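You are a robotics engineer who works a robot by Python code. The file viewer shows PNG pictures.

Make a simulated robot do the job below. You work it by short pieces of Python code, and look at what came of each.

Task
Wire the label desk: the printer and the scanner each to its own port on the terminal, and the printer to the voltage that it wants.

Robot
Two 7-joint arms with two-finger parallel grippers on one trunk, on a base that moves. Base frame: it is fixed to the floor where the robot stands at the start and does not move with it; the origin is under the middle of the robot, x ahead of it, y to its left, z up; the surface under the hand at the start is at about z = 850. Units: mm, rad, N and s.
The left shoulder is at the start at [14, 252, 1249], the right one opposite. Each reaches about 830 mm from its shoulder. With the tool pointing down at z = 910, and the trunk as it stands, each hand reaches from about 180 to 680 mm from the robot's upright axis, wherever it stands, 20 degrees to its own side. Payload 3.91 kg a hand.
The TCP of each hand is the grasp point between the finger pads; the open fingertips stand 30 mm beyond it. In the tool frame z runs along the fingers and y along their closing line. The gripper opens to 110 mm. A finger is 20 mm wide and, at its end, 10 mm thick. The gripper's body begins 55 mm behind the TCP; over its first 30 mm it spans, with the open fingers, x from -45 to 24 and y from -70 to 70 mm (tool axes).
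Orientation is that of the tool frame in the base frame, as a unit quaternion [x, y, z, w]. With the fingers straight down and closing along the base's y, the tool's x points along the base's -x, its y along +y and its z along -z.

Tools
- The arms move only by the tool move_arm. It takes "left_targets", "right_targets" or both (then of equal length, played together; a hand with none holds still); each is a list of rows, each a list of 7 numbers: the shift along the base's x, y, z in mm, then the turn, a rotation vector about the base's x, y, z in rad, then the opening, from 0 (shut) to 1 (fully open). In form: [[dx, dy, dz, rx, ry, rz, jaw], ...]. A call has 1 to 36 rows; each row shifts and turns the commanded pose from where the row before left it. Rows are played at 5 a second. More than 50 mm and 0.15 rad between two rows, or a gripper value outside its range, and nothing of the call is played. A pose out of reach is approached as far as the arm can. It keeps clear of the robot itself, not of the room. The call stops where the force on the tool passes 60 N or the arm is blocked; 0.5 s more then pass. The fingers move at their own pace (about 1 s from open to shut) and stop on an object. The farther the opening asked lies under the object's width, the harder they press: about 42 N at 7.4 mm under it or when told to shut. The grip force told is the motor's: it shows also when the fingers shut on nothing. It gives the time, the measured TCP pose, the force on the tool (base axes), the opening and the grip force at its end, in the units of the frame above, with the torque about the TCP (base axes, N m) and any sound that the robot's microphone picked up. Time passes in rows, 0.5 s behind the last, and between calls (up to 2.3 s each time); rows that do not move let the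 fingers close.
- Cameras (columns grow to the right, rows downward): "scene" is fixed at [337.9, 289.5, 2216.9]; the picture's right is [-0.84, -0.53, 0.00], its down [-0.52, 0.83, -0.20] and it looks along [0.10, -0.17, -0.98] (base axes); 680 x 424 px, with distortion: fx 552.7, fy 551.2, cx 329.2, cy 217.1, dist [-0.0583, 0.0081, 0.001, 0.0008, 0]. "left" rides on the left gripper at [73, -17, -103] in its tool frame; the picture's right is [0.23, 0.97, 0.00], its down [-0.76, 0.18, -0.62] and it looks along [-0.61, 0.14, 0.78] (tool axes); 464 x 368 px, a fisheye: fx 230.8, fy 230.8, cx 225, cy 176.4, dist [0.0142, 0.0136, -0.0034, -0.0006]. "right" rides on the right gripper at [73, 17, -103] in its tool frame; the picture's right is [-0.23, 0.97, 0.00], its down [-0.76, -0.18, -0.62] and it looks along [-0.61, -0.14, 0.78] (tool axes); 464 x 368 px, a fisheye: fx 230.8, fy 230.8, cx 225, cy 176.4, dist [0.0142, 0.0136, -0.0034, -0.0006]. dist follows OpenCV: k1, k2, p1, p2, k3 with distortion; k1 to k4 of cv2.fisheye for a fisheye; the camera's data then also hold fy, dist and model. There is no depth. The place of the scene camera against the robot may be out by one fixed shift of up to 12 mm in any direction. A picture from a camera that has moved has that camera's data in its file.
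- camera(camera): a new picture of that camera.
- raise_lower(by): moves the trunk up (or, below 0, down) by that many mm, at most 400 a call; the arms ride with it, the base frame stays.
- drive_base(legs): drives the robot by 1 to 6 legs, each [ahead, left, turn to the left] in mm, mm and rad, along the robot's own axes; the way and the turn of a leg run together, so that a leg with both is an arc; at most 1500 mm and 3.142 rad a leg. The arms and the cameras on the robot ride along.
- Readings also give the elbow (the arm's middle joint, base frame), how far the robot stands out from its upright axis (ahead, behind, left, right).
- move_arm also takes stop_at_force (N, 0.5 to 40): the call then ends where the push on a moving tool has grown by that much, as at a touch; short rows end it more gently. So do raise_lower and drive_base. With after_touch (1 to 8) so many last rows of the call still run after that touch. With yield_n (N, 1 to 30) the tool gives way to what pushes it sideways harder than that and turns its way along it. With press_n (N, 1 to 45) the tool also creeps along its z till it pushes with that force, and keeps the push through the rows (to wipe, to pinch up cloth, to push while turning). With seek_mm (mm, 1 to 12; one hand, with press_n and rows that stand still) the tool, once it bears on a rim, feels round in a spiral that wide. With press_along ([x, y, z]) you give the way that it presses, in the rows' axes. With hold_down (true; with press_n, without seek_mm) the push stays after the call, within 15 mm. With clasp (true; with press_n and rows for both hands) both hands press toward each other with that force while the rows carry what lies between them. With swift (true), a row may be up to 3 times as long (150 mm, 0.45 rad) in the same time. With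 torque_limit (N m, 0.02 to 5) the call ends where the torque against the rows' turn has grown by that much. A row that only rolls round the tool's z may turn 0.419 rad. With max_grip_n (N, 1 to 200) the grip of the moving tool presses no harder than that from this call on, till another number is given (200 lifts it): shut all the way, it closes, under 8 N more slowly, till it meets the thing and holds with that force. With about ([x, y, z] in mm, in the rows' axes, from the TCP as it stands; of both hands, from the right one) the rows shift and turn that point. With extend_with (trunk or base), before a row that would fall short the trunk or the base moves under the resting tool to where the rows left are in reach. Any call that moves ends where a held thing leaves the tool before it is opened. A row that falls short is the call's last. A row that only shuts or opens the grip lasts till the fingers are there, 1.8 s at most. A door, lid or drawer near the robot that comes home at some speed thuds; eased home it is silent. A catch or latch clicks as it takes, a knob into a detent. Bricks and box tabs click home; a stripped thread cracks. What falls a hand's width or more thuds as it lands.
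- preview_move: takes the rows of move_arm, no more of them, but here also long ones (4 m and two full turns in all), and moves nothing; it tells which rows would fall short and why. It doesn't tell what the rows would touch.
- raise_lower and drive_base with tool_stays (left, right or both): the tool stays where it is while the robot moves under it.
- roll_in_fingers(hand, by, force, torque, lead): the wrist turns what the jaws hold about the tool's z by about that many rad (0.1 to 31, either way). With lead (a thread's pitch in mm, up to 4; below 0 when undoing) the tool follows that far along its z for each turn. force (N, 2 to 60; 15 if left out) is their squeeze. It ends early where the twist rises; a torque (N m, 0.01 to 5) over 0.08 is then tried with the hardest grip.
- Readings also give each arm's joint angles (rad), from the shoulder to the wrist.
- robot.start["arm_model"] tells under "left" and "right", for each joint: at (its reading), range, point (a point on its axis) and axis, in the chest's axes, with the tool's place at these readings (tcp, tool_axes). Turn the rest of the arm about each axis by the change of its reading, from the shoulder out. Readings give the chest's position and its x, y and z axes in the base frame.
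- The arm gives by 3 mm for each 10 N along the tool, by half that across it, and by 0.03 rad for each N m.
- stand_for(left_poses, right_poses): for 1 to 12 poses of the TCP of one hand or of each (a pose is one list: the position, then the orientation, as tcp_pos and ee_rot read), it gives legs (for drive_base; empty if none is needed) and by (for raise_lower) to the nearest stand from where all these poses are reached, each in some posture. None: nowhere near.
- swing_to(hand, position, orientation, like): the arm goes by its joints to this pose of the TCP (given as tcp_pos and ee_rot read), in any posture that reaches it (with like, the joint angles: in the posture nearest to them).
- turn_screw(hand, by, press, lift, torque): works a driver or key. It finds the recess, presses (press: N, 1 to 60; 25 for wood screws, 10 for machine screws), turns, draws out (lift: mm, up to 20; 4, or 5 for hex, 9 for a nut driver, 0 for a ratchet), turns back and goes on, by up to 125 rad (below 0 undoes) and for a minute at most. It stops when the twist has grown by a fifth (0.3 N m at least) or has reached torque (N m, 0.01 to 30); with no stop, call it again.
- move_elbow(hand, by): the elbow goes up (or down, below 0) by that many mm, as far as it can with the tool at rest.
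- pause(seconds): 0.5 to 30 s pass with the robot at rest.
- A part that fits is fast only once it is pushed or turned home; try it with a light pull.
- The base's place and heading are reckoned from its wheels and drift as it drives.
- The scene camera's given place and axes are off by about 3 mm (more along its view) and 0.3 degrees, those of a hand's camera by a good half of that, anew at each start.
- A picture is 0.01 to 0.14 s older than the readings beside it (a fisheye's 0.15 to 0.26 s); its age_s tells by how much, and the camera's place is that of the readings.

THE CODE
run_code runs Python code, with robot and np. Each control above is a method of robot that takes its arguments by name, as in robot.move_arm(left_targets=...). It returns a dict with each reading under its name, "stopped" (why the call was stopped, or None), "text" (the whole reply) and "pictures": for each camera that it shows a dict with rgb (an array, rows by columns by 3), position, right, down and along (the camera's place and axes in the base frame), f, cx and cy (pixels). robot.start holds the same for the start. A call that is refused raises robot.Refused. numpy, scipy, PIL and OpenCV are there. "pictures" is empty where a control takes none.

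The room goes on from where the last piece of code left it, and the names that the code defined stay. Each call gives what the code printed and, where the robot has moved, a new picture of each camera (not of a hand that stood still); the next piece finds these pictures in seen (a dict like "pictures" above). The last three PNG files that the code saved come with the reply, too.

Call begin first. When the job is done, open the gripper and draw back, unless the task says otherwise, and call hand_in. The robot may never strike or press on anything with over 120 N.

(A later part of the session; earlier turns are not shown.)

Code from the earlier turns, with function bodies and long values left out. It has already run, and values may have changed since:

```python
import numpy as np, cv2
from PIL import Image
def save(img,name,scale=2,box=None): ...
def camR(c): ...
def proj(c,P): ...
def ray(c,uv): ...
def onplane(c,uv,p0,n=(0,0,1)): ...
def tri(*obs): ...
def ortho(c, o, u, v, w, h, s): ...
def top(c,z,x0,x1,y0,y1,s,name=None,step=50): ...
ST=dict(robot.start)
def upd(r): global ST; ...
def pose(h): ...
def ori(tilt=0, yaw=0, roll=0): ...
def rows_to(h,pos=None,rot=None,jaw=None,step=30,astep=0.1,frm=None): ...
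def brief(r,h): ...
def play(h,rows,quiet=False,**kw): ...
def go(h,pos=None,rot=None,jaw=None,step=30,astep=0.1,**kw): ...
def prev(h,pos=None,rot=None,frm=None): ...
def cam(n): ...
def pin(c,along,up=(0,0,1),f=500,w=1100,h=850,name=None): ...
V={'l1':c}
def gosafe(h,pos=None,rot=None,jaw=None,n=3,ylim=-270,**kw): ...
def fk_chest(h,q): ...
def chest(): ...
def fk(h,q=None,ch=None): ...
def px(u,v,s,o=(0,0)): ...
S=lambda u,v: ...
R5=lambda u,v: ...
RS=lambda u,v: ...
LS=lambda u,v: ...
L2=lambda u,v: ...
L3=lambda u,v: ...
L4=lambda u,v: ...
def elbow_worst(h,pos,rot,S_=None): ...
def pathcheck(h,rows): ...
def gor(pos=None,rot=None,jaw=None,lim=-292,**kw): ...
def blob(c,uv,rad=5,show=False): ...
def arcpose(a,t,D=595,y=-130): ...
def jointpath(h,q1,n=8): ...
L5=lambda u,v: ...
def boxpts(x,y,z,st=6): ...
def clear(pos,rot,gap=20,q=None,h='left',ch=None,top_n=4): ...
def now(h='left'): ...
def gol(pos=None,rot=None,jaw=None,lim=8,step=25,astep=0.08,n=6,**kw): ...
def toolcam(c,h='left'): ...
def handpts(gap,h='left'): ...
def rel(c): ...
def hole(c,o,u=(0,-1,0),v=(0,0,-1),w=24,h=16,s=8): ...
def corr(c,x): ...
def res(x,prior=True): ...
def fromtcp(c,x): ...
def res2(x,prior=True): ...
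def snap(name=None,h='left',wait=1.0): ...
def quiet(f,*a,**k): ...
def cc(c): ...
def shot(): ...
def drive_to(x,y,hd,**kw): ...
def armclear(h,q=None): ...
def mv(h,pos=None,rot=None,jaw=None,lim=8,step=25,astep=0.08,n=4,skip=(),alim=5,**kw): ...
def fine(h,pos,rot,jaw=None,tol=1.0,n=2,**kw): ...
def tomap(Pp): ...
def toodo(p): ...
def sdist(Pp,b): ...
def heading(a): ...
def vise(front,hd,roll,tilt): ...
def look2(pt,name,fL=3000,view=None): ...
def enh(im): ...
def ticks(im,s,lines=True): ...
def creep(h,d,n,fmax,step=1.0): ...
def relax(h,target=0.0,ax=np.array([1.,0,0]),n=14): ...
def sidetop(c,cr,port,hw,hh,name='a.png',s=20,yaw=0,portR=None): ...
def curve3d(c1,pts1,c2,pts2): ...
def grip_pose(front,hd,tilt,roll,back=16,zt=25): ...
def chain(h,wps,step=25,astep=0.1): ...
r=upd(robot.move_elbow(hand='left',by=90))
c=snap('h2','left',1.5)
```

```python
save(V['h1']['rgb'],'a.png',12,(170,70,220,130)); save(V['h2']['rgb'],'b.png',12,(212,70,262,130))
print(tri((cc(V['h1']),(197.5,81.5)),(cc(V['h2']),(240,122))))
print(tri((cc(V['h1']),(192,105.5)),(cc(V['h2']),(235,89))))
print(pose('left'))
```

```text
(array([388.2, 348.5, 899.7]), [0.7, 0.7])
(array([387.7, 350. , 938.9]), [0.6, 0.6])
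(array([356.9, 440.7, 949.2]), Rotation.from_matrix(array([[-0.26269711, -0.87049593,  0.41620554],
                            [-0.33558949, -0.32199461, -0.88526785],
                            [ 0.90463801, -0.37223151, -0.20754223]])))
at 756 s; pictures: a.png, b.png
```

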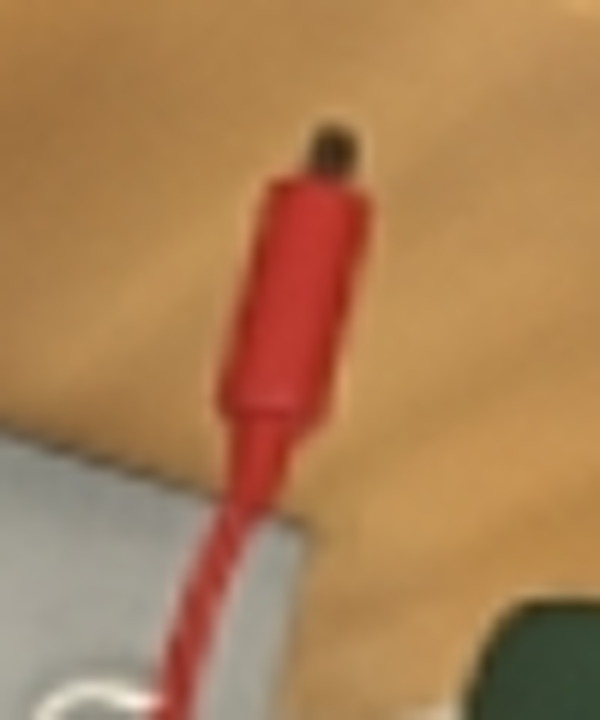

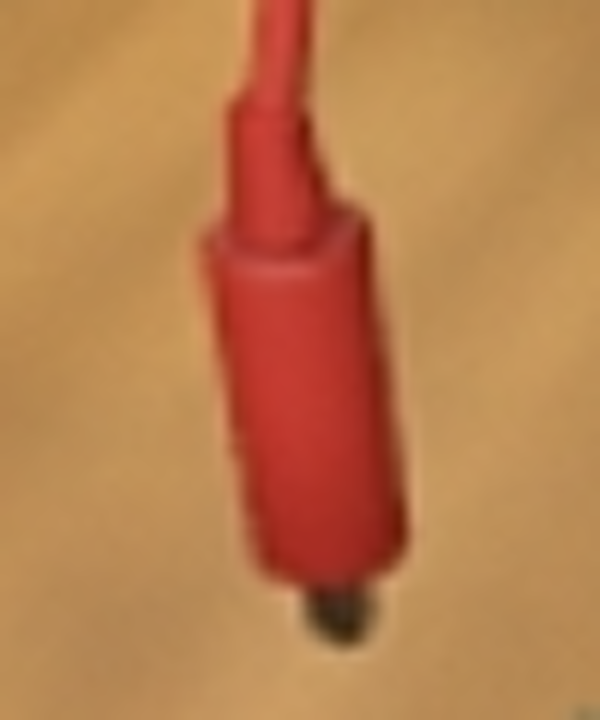

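```python
p0=pose('right')[0]
r=upd(robot.raise_lower(by=60)); print(r['stopped'],r['right_tcp_pos'],r['left_tcp_pos'],r['left_elbow'],r['chest position'])
dR=pose('right')[0]-p0; print(dR)
Pf=np.array([388,349,909.])+dR
rL=ori(76,-65,180); zt=rL.as_matrix()[:,2]
mv('left',Pf+[0,0,19]-60*zt,rL,jaw=0.36,step=12,astep=0.06)
c=snap('h3','left',2); save(c['rgb'],'a.png',5,(150,40,310,220))
print(proj(cc(c),[Pf-[0,0,9],Pf,Pf+[0,0,30]]).round(1))
```

```text
None [377.9, 325.9, 1570.3] [356.8, 443.0, 1006.7] [-19.0, 680.4, 1069.4] [-99.3, 138.0, 1229.7]
[ 0.4  1.3 57.7]
left [362.4, 402.6, 1004.7] F [0.4, 0.3, 0.7] gap 39.0 elb [-1.1, 676.8, 1074.9] [(47, 'fore', 'chair'), (60, 'upper', 'chair')]
[[214.5 145.3]
 [216.5 137.9]
 [224.4 109.6]]
at 762 s; pictures: scene, right, left, a.png
```

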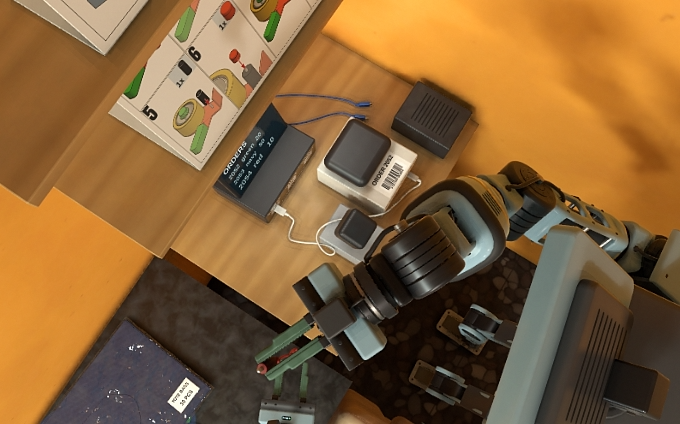

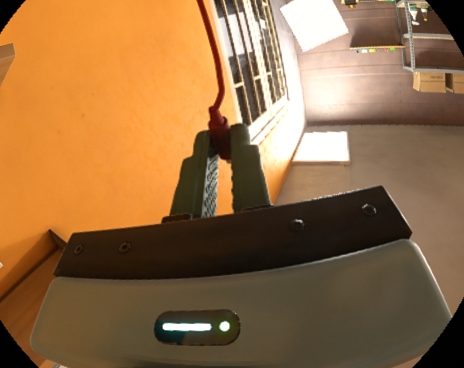

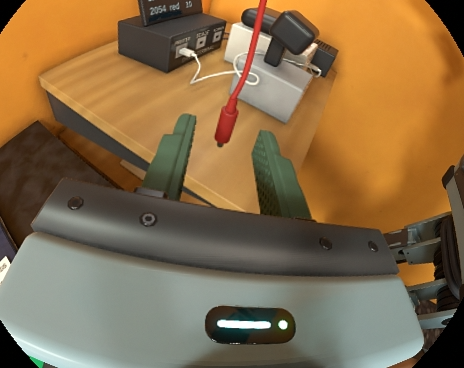

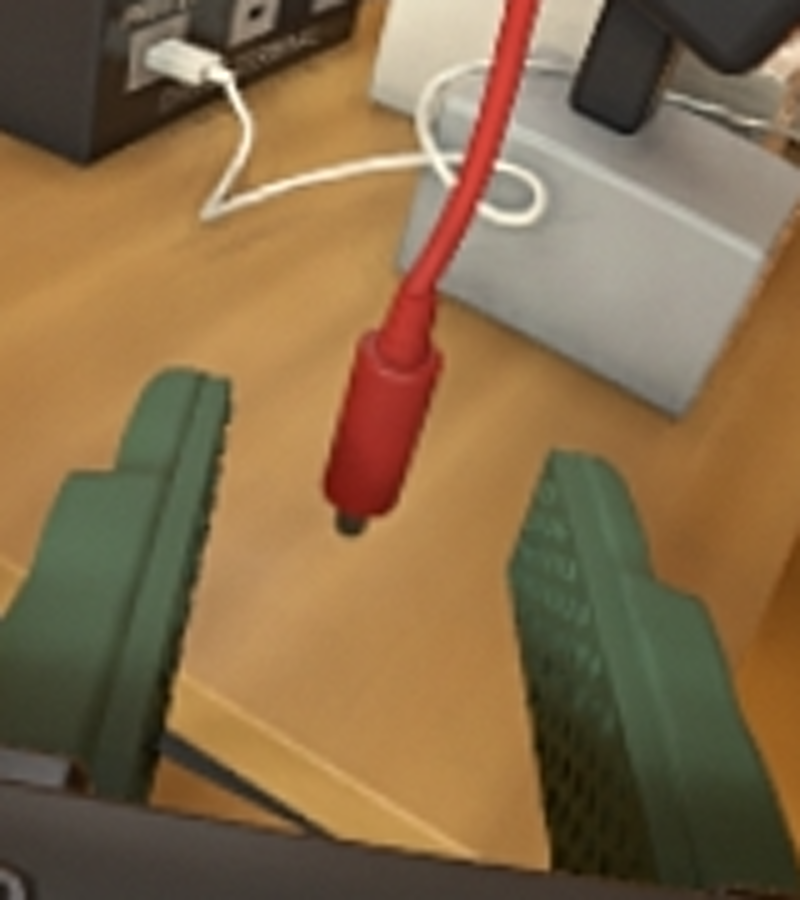

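```python
c3=cc(V['h3'])
tip=onplane(c3,(219.8,145),Pf,zt); bk=onplane(c3,(230,110),Pf+[0,0,30],zt); print(tip,bk)
Pf2=Pf+np.array([*( (tip+bk)/2-Pf)[:2],0]); print(Pf2)
mv('left',Pf2+[0,0,19]-23*zt,rL,jaw=0.36,step=8,astep=0.06)
fine('left',Pf2+[0,0,19]-23*zt,rL)
c=snap('h4','left',1.5); save(c['rgb'],'a.png',5,(150,60,310,240))
print(proj(cc(c),[Pf2-[0,0,9],Pf2,Pf2+[0,0,30]]).round(1))
```

```text
[383.99682642 349.89926768 960.6931547 ] [384.68787376 348.39831382 997.32047043]
[384.34235009 349.14879075 966.7       ]
left [375.2, 368.7, 989.8] F [0.0, -0.1, -0.2] gap 39.0 elb [18.4, 661.4, 1059.7] [(32, 'fore', 'chair'), (43, 'upper', 'chair')]
left fine [375.1, 371.8, 991.0] [0.2, 0.0, -0.5]
[[217.4 166.7]
 [220.  158.8]
 [230.5 127.1]]
at 768 s; pictures: scene, left, a.png
```

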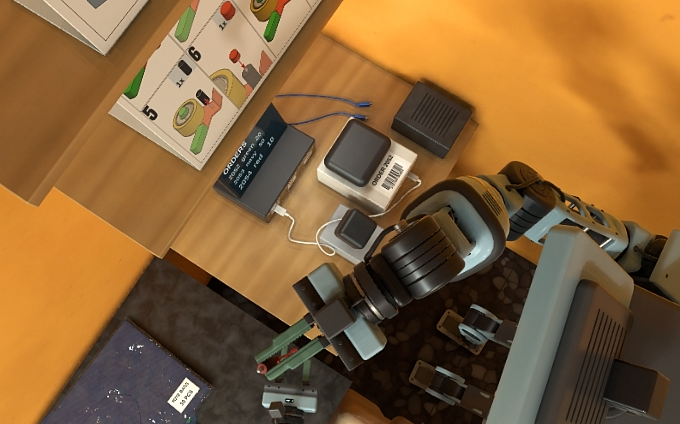

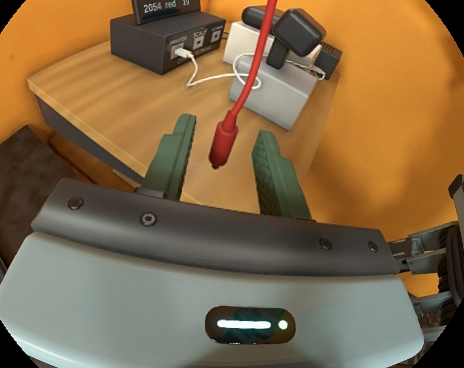

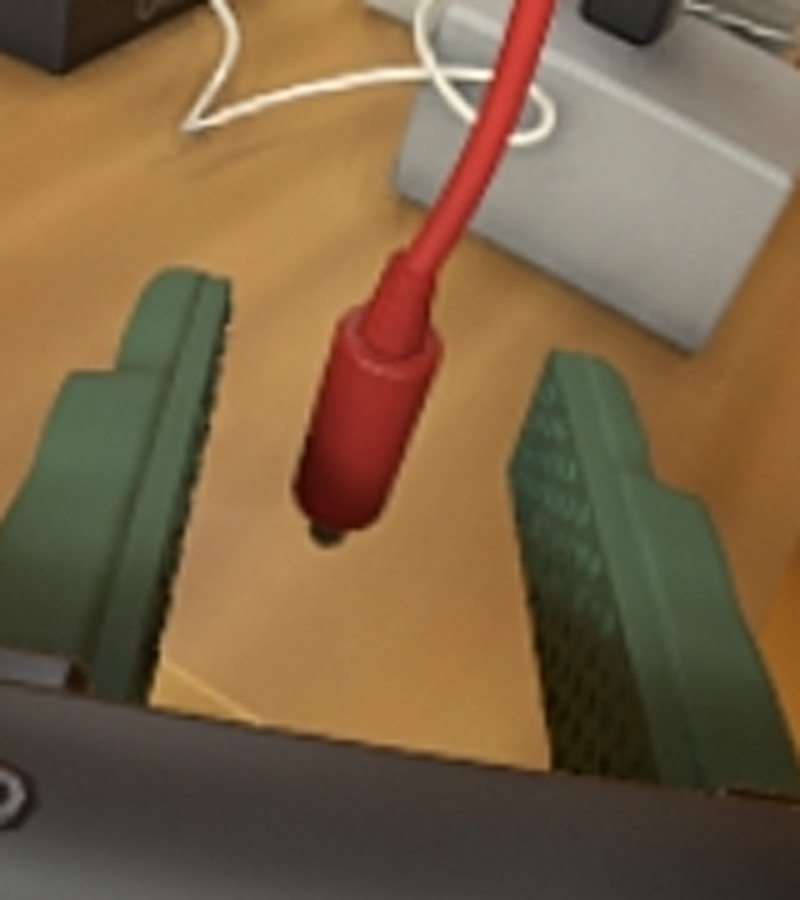

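```python
r=play('left',[[0,0,0,0,0,0,0.16]]*3,quiet=True,max_grip_n=10); upd(robot.pause(seconds=0.8))
r=play('left',[[0,0,0,0,0,0,0.0]]*5,quiet=True,max_grip_n=10); print(r['left_finger_gap'],r['left_gripper_force'])
r=play('left',[[0,0,0,0,0,0,0.0]]*4,quiet=True,max_grip_n=42); print(r['left_finger_gap'],r['left_gripper_force'],r['left_wrist_force'],r['right_wrist_force'])
c=snap('h5','left',1); save(c['rgb'],'a.png',5,(150,60,310,240))
```

```text
11.6 13.5
10.8 42.1 [0.9, 0.3, 0.7] [0.6, 0.0, -1.1]
at 776 s; pictures: scene, left, a.png
```

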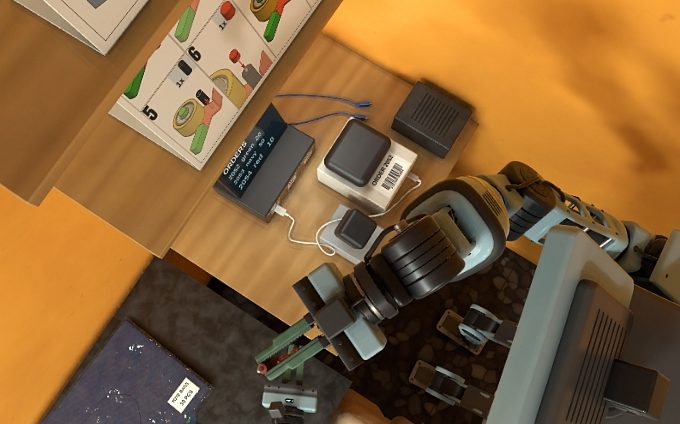

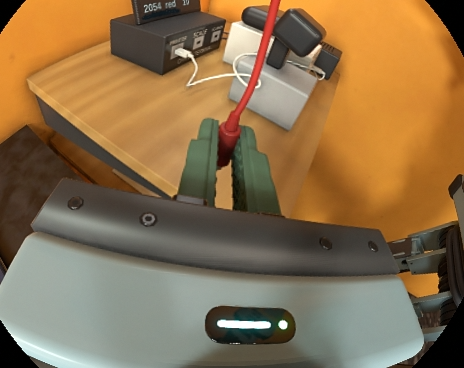

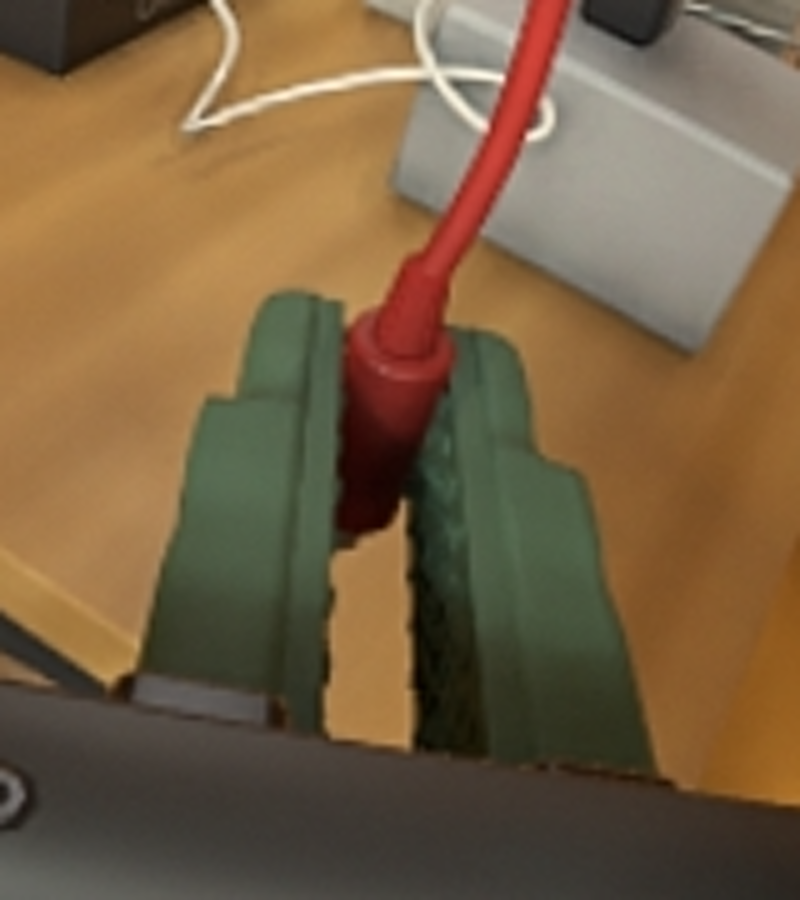

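```python
mv('right',[378,290,1470],ori(68,60),step=15)
mv('left',pose('left')[0]+[0,0,50],rL,step=15)
drive_to(-200,145,0.0)
print(armclear('left'),pose('left')[0],pose('right')[0])
print(chain('right',[([290,200,1300],ori(45,40)),([290,130,1130],ori(15,20))]))
mv('right',[290,200,1300],ori(45,40),step=20)
mv('right',[290,130,1130],ori(15,20),step=20)
c=cam('scene'); save(c['rgb'],'c.png',3,(220,160,500,424))
```

```text
right [376.8, 289.6, 1470.3] F [-0.1, 0.1, 0.5] gap 10.9 elb [230.0, -88.0, 1340.6] [(192, 'body', 'shelf'), (193, 'upper', 'wallR')]
left [375.4, 370.9, 1038.8] F [0.5, -0.4, 0.3] gap 10.8 elb [18.3, 674.7, 1082.3] [(62, 'fore', 'chair'), (67, 'upper', 'chair')]
drive None [-199.1, 144.8, 0.001] dt 1.7 [521.0, 280.0, 615.0, 319.0] []
(62, 'fore', 'chair') [ 289.6  379.1 1038. ] [ 291.6  298.8 1470.1]
([8, 16], 'every row is in reach', -183)
right [287.5, 199.4, 1300.3] F [-0.2, 0.5, 0.5] gap 10.9 elb [154.9, -158.2, 1291.4] [(149, 'fore', 'wallR'), (154, 'upper', 'wallR')]
right [289.3, 130.3, 1129.5] F [-0.6, -0.6, -0.2] gap 10.9 elb [158.2, -168.1, 1230.4] [(82, 'fing', 'head'), (137, 'fore', 'wallR')]
at 789 s; pictures: scene, right, left, c.png
```

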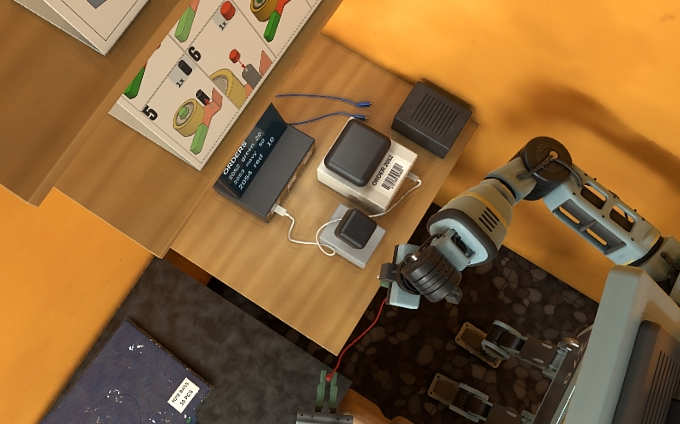

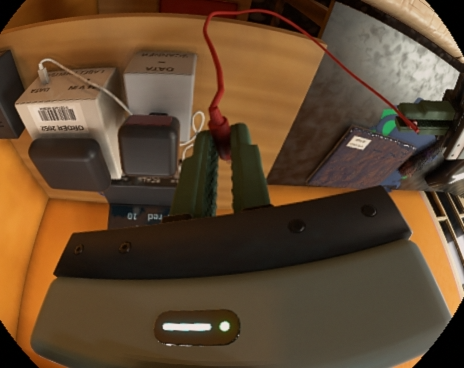

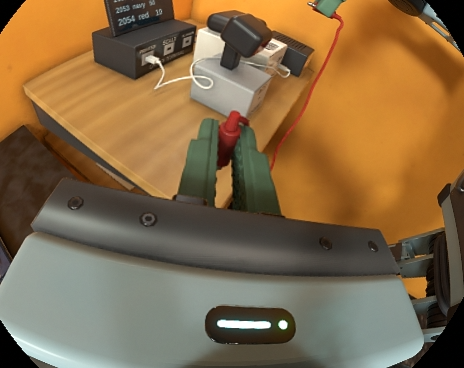

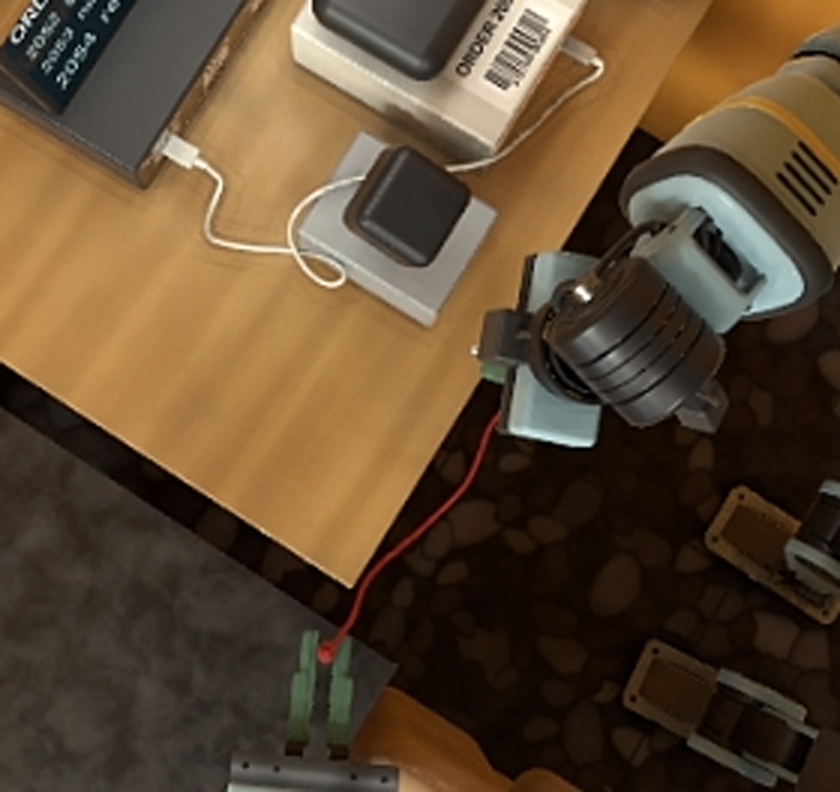

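```python
print(chain('left',[([285,370,1070],ori(65,-60,-90)),([280,350,1080],ori(35,-50,0))]))
mv('left',[285,370,1070],ori(65,-60,-90),step=15)
mv('left',[280,350,1080],ori(35,-50,0),step=15)
print(ST['left_joint angles'])
c=snap('l1','left',1); save(c['rgb'],'a.png',2)
c=snap('r1','right',0); save(c['rgb'],'b.png',2)
```

```text
([16, 32], 'every row is in reach', None)
left [284.5, 370.2, 1070.4] F [0.3, 0.6, -0.7] gap 10.8 elb [-56.1, 684.2, 1093.4] [(72, 'fore', 'chair'), (77, 'upper', 'chair')]
left [280.4, 348.3, 1081.2] F [-0.8, 0.4, -0.3] gap 10.8 elb [22.6, 649.2, 1128.4] [(108, 'fore', 'chair'), (113, 'upper', 'chair')]
[1.272, 0.932, -0.833, 2.061, 1.335, -1.347, 0.101]
at 802 s; pictures: scene, left, a.png, b.png
```

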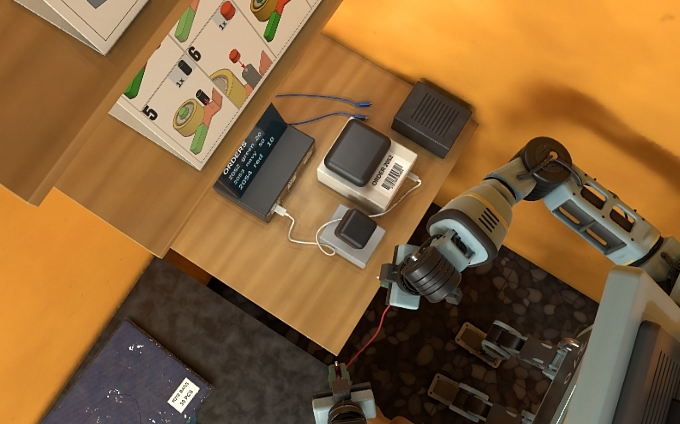

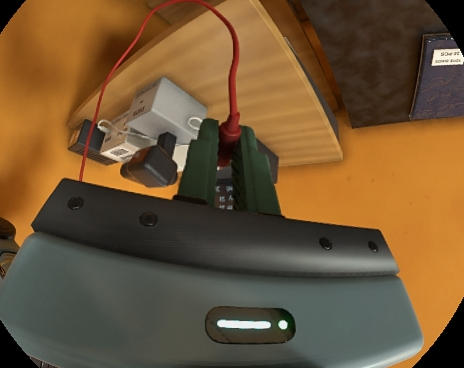

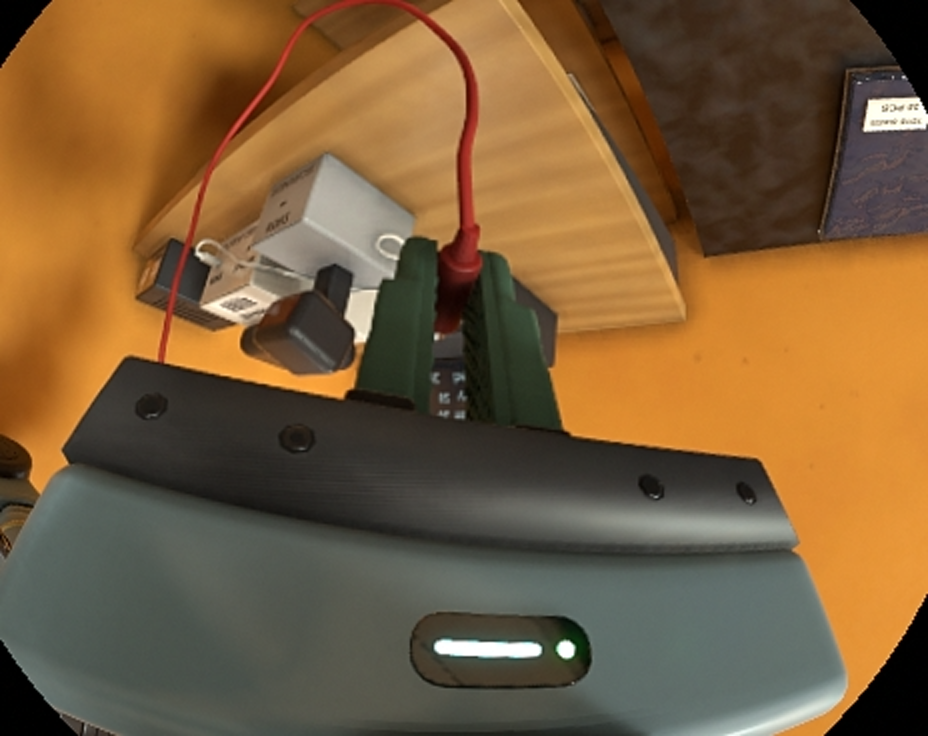

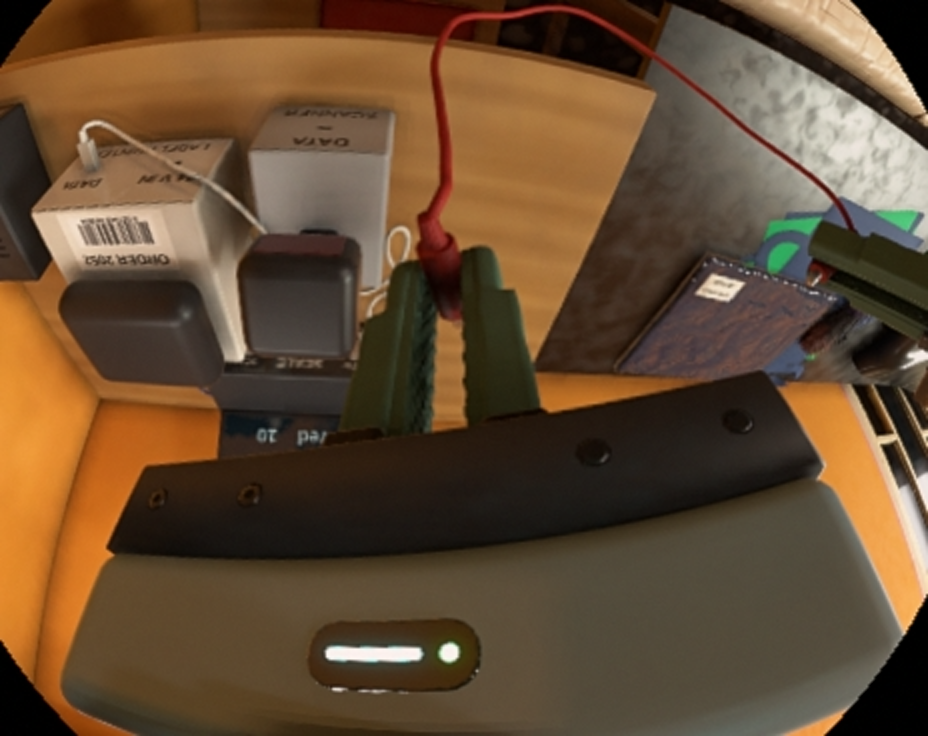

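```python
mv('right',[290,120,1130],ori(13,0),step=15)
print(chain('left',[([250,260,1100],ori(55,-85)),([240,185,1095],ori(55,-85))]))
mv('left',[250,260,1100],ori(55,-85),step=15)
mv('left',[240,185,1095],ori(55,-85),step=10,stop_at_force=4)
c=snap('m1','left',1); save(c['rgb'],'a.png',2)
pR,rR=pose('right'); M=rR.as_matrix()
im=ticks(enh(ortho(cc(c),pR+26*M[:,2]+[5,0,0],[-1,0,0],[0,0,-1],70,50,14)),14); Image.fromarray(im).save('b.png'); print(pR,pR+26*M[:,2]+[5,0,0],c['position'])
```

```text
right [290.8, 118.8, 1130.6] F [-0.4, -0.4, -0.6] gap 10.9 elb [157.9, -167.2, 1240.3] [(83, 'fing', 'head'), (141, 'fore', 'wallR')]
([8, 12], 'every row is in reach', None)
left [249.3, 259.0, 1100.1] F [0.5, -0.2, 0.2] gap 10.8 elb [37.8, 618.9, 1087.1] [(66, 'fore', 'chair'), (71, 'upper', 'chair')]
left [239.7, 186.8, 1095.9] F [0.7, -0.4, 0.5] gap 10.8 elb [68.1, 575.9, 1076.9] [(59, 'fore', 'chair'), (64, 'upper', 'chair')]
[ 290.6  118.9 1130.1] [ 301.64298922  118.90608559 1104.81201384] [ 212.7  311.5 1096.4]
at 812 s; pictures: scene, right, left, a.png, b.png
```

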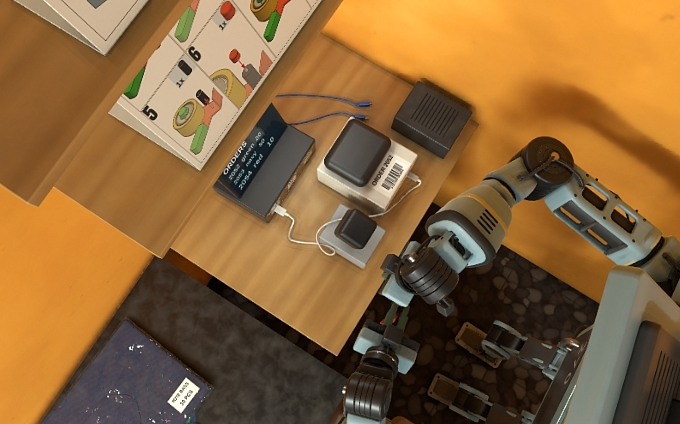

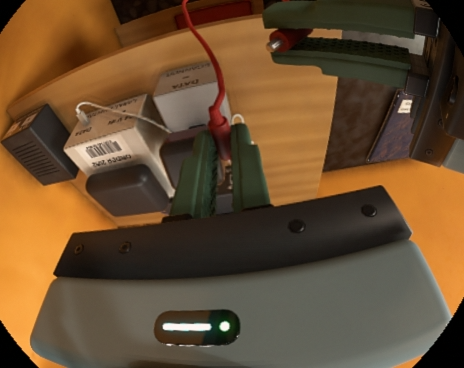

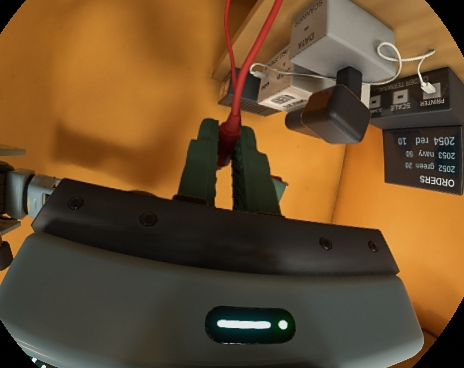

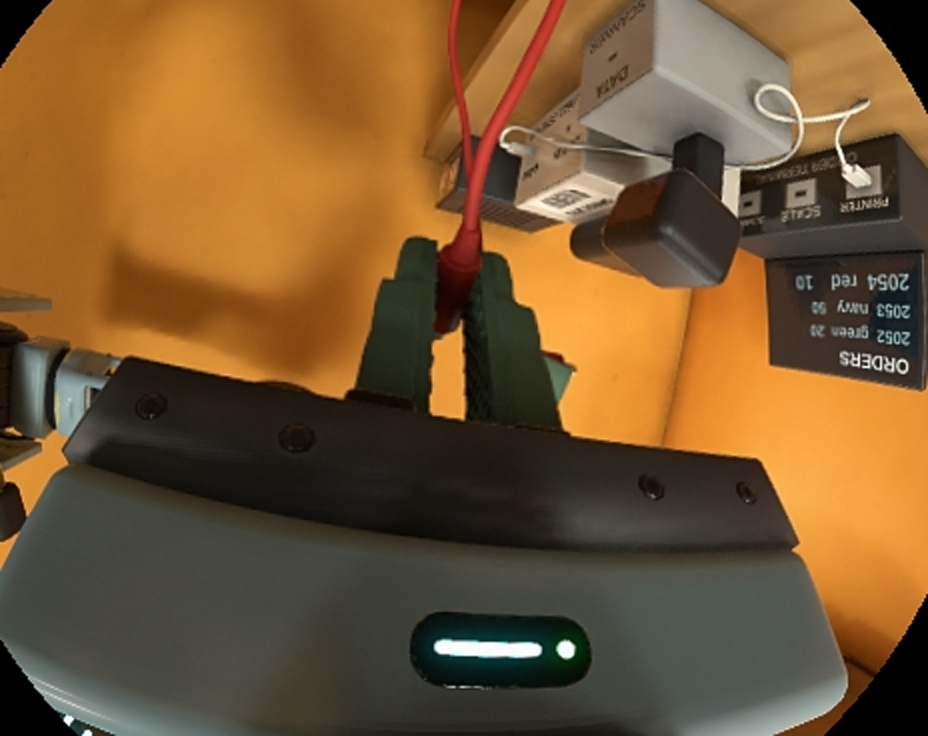

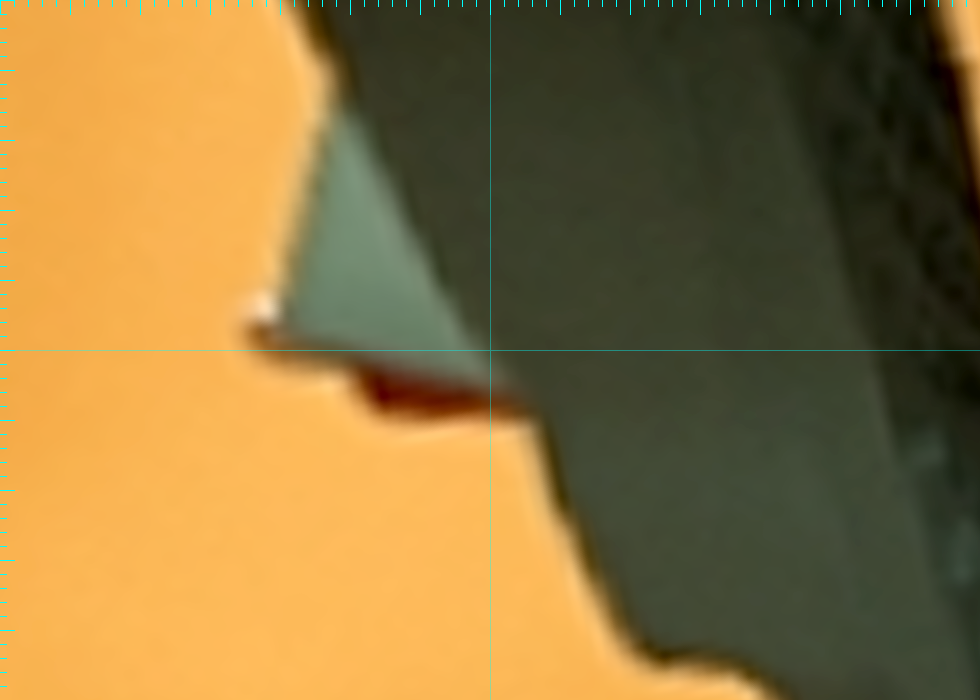

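```python
mv('left',[260,240,1120],ori(55,-80),step=15)
mv('right',[290,120,1190],ori(13,0),step=15)
mv('left',[400,210,1160],ori(55,-62),step=15)
c=snap('m1','left',1); save(c['rgb'],'a.png',2)
pR,rR=pose('right'); M=rR.as_matrix()
im=ticks(enh(ortho(cc(c),pR+26*M[:,2]+[5,0,0],[-1,0,0],[0,0,-1],70,50,14)),14); Image.fromarray(im).save('b.png'); print(pR,pR+26*M[:,2]+[5,0,0],c['position'])
```

```text
left [259.9, 240.4, 1118.4] F [-0.7, -0.1, -0.2] gap 10.8 elb [56.6, 605.9, 1093.3] [(75, 'fore', 'chair'), (80, 'upper', 'chair')]
right [290.4, 119.9, 1189.9] F [0.0, 0.3, 0.0] gap 10.9 elb [154.0, -163.2, 1292.3] [(132, 'fing', 'head'), (146, 'fore', 'wallR')]
left [400.6, 209.4, 1161.1] F [0.2, 0.0, -0.5] gap 10.8 elb [119.5, 536.0, 1133.2] [(116, 'fore', 'chair'), (121, 'upper', 'chair')]
[ 290.2  120.  1190.1] [ 300.93518786  120.1091085  1164.74066808] [ 325.1  313.4 1160.2]
at 819 s; pictures: scene, right, left, a.png, b.png
```

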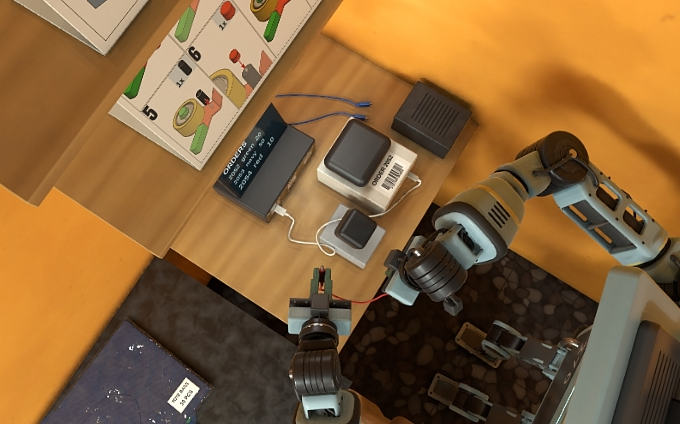

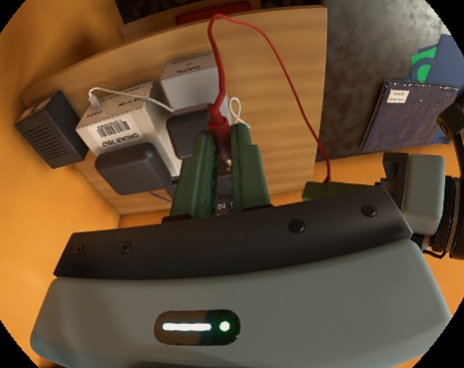

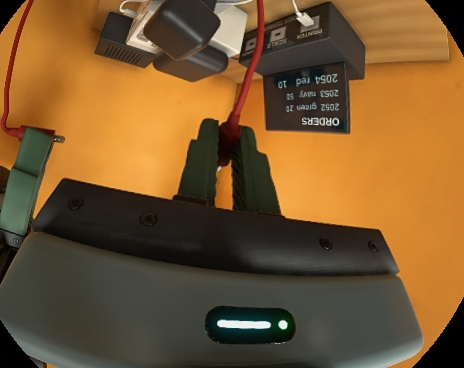

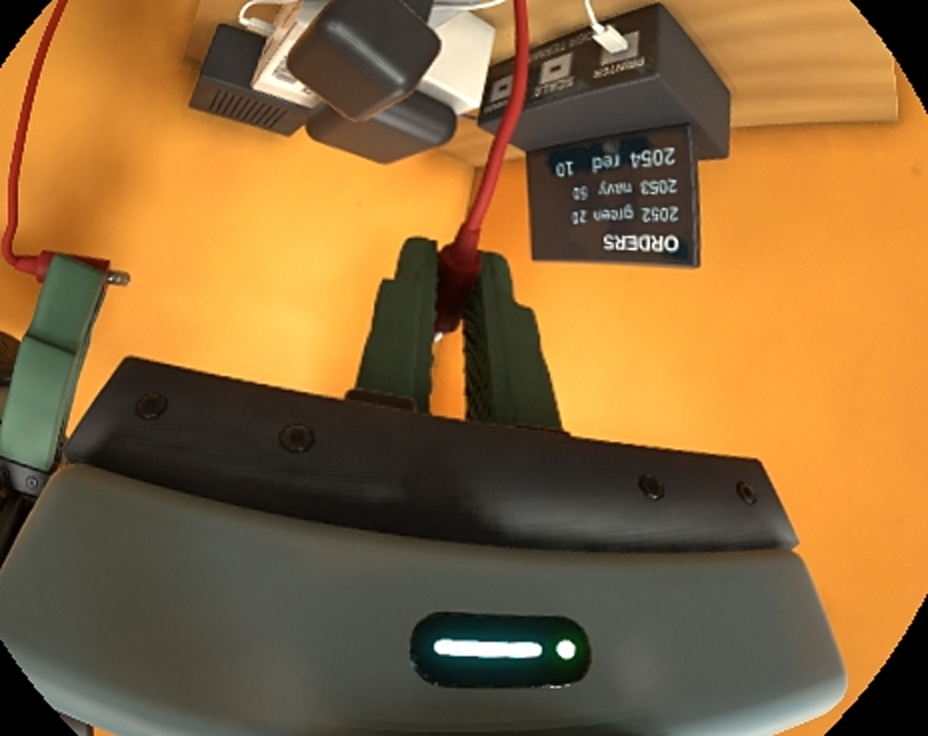

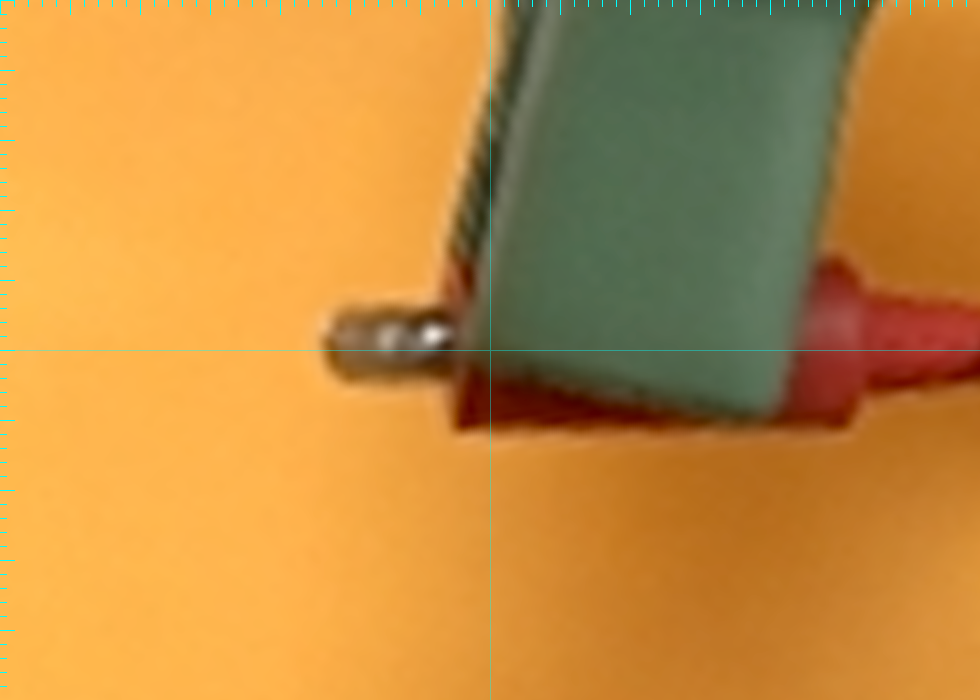

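```python
mv('left',[300,320,1190],ori(14,0),step=15)
print(chain('right',[([410,225,1160],ori(55,60))]))
mv('right',[410,225,1160],ori(55,60),step=15)
c=snap('m2','right',1); save(c['rgb'],'a.png',2)
pL,rLL=pose('left'); M=rLL.as_matrix()
im=ticks(enh(ortho(c,pL+23*M[:,2]+[5,0,0],[1,0,0],[0,0,-1],70,50,14)),14); Image.fromarray(im).save('b.png'); print(pL,pL+23*M[:,2]+[5,0,0],c['position'],M[:,2])
```

```text
left [298.2, 321.2, 1190.1] F [0.4, 0.8, -0.7] gap 10.8 elb [113.0, 574.6, 1263.8] [(210, 'upper', 'chair'), (240, 'fing', 'head')]
([13], 'every row is in reach', -179)
right [409.5, 225.3, 1160.1] F [-0.2, 0.0, -0.4] gap 10.9 elb [159.4, -152.9, 1200.0] [(86, 'cam', 'head'), (135, 'body', 'head')]
[ 298.5  320.9 1190. ] [ 309.06740178  320.84315132 1167.68406834] [ 331.4  126.1 1159.8] [ 0.24206095 -0.00247168 -0.9702579 ]
at 831 s; pictures: scene, right, left, a.png, b.png
```

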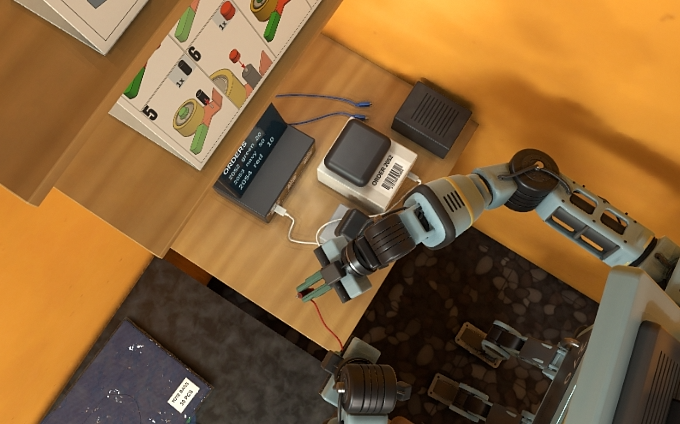

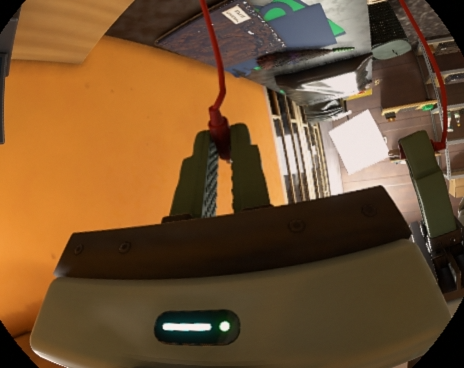

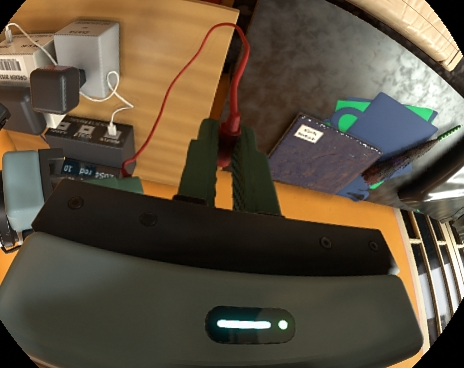

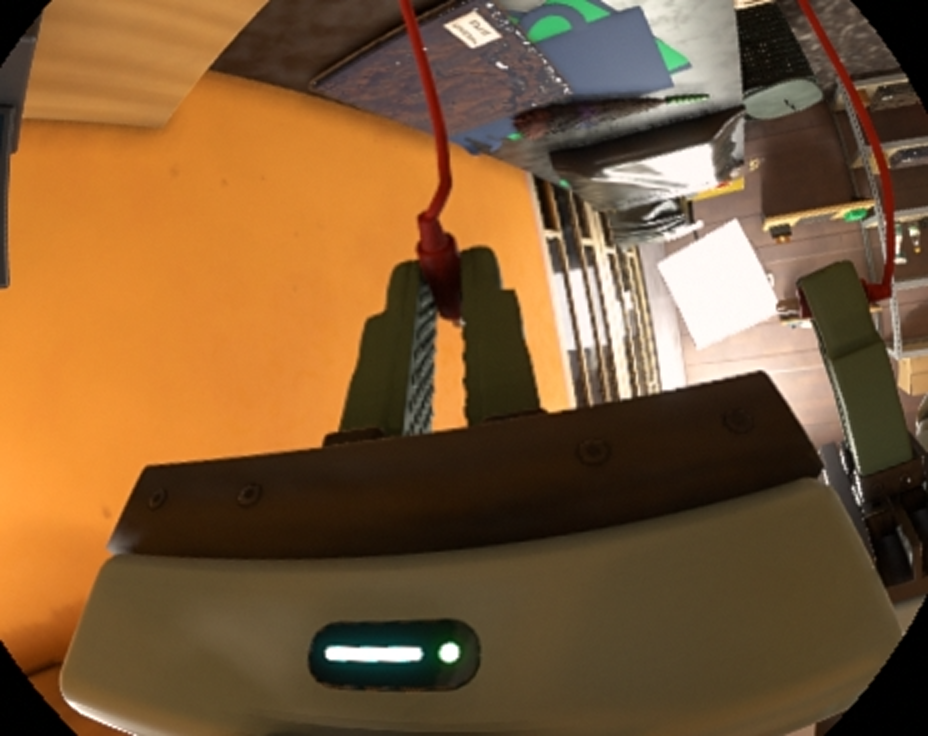

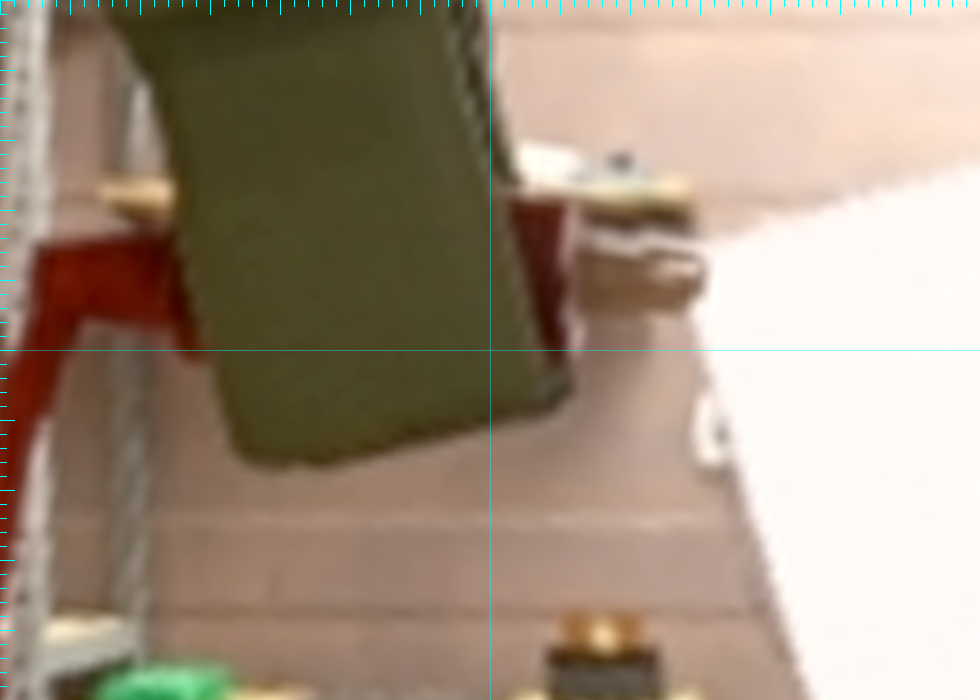

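```python
mv('right',[330,110,1170],ori(20,10),step=20)
mv('left',[300,330,1170],ori(25,-20),step=20)
drive_to(-300,153,0.0)
r=upd(robot.raise_lower(by=-62)); print(r['stopped'],r['chest position'],r['left_elbow'],r['right_elbow'],r['left_tcp_pos'],r['right_tcp_pos'],armclear('left'))
drive_to(-390,160,0.0)
print(armclear('left'),armclear('right'),fk('right')[0][1],fk('left')[0][1])
c=snap('r1','right',1); save(c['rgb'],'b.png',2)
```

```text
right [329.7, 107.8, 1171.8] F [0.6, -0.2, 0.1] gap 10.9 elb [153.2, -180.5, 1276.5] [(101, 'fing', 'head'), (125, 'fore', 'wallR')]
left [299.9, 330.5, 1170.2] F [-0.8, -0.2, 0.4] gap 10.8 elb [86.2, 611.6, 1237.1] [(210, 'upper', 'chair'), (215, 'fore', 'chair')]
drive None [-306.2, 157.3, 0.004] dt 1.8 [556.0, 280.0, 540.0, 394.0] []
None [-263.6, 152.2, 1163.0] [22.1, 596.3, 1099.6] [85.5, -142.3, 1121.3] [195.1, 337.7, 1108.5] [226.6, 116.8, 1110.8] (80, 'fore', 'chair')
drive None [-388.9, 157.2, -0.008] dt 1.8 [556.0, 283.0, 521.0, 367.0] []
(79, 'fore', 'chair') (161, 'fore', 'wallR') [-329.2332  -95.884  1154.348 ] [-326.9148  408.116  1154.348 ]
at 843 s; pictures: scene, right, left, b.png
```

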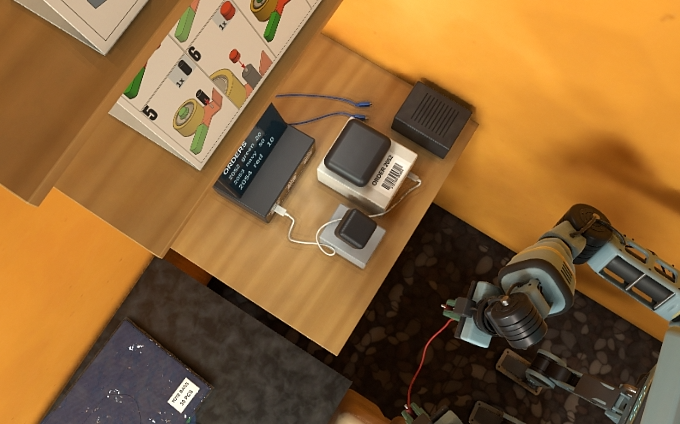

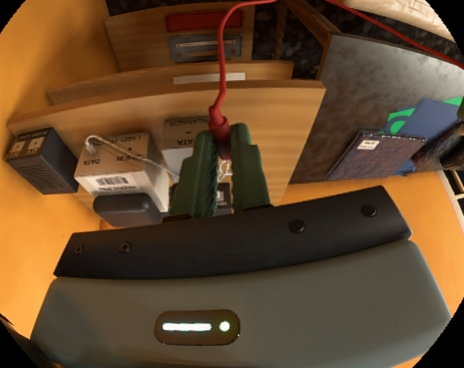

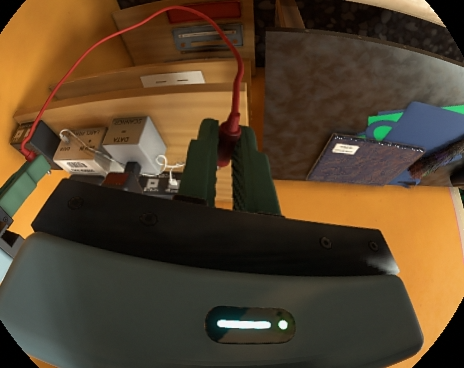

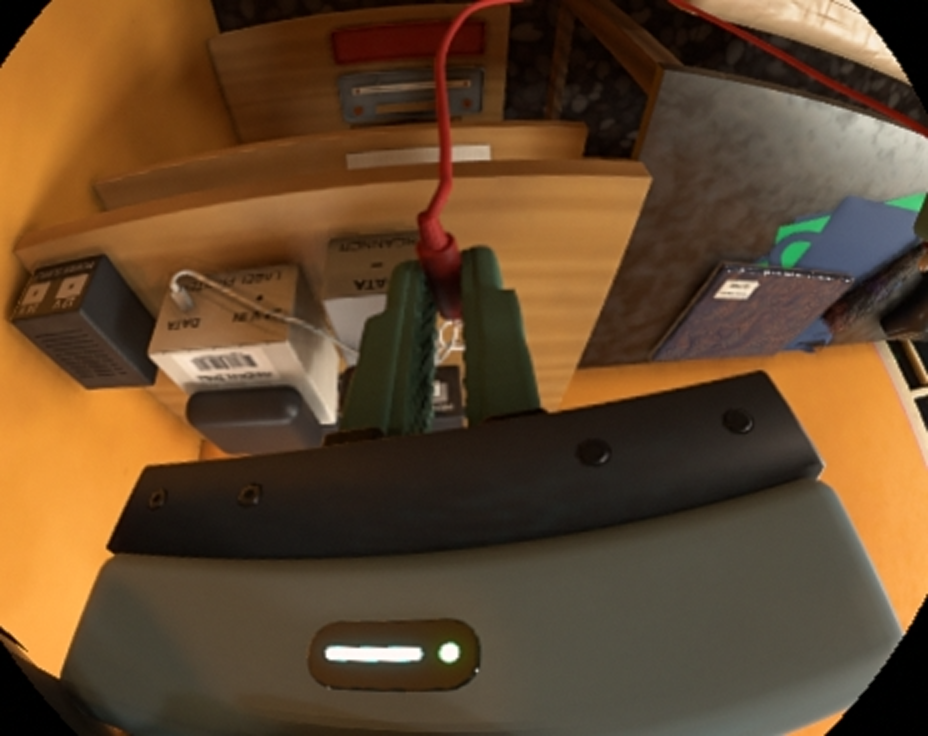

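```python
r=upd(robot.move_elbow(hand='left',by=60)); print(r['left_elbow'])
mv('right',[240,0,1060],ori(22,0),step=20)
mv('left',[205,210,1060],ori(30,-30),step=20)
mv('right',[265,-140,990],ori(25,-15),step=15)
c=snap('p1','right',1); save(c['rgb'],'a.png',2)
pin(c,[1,-0.5,-0.45],f=600,w=1100,h=700,name='b.png')
```

```text
[-76.4, 628.4, 1165.5]
right [242.9, -0.7, 1059.7] F [0.2, 1.2, -0.8] gap 10.9 elb [-19.9, -222.5, 1142.1] [(80, 'fore', 'wallR'), (85, 'upper', 'wallR')]
left [203.9, 208.8, 1059.9] F [-0.5, 0.3, 0.4] gap 10.8 elb [-12.0, 520.1, 1141.8] [(122, 'fore', 'chair'), (127, 'upper', 'chair')]
right [263.8, -137.2, 990.6] F [1.0, 0.2, -0.9] gap 10.9 elb [-64.3, -289.4, 1108.5] [(10, 'fore', 'wallR'), (15, 'upper', 'wallR')]
at 858 s; pictures: scene, right, left, a.png, b.png
```

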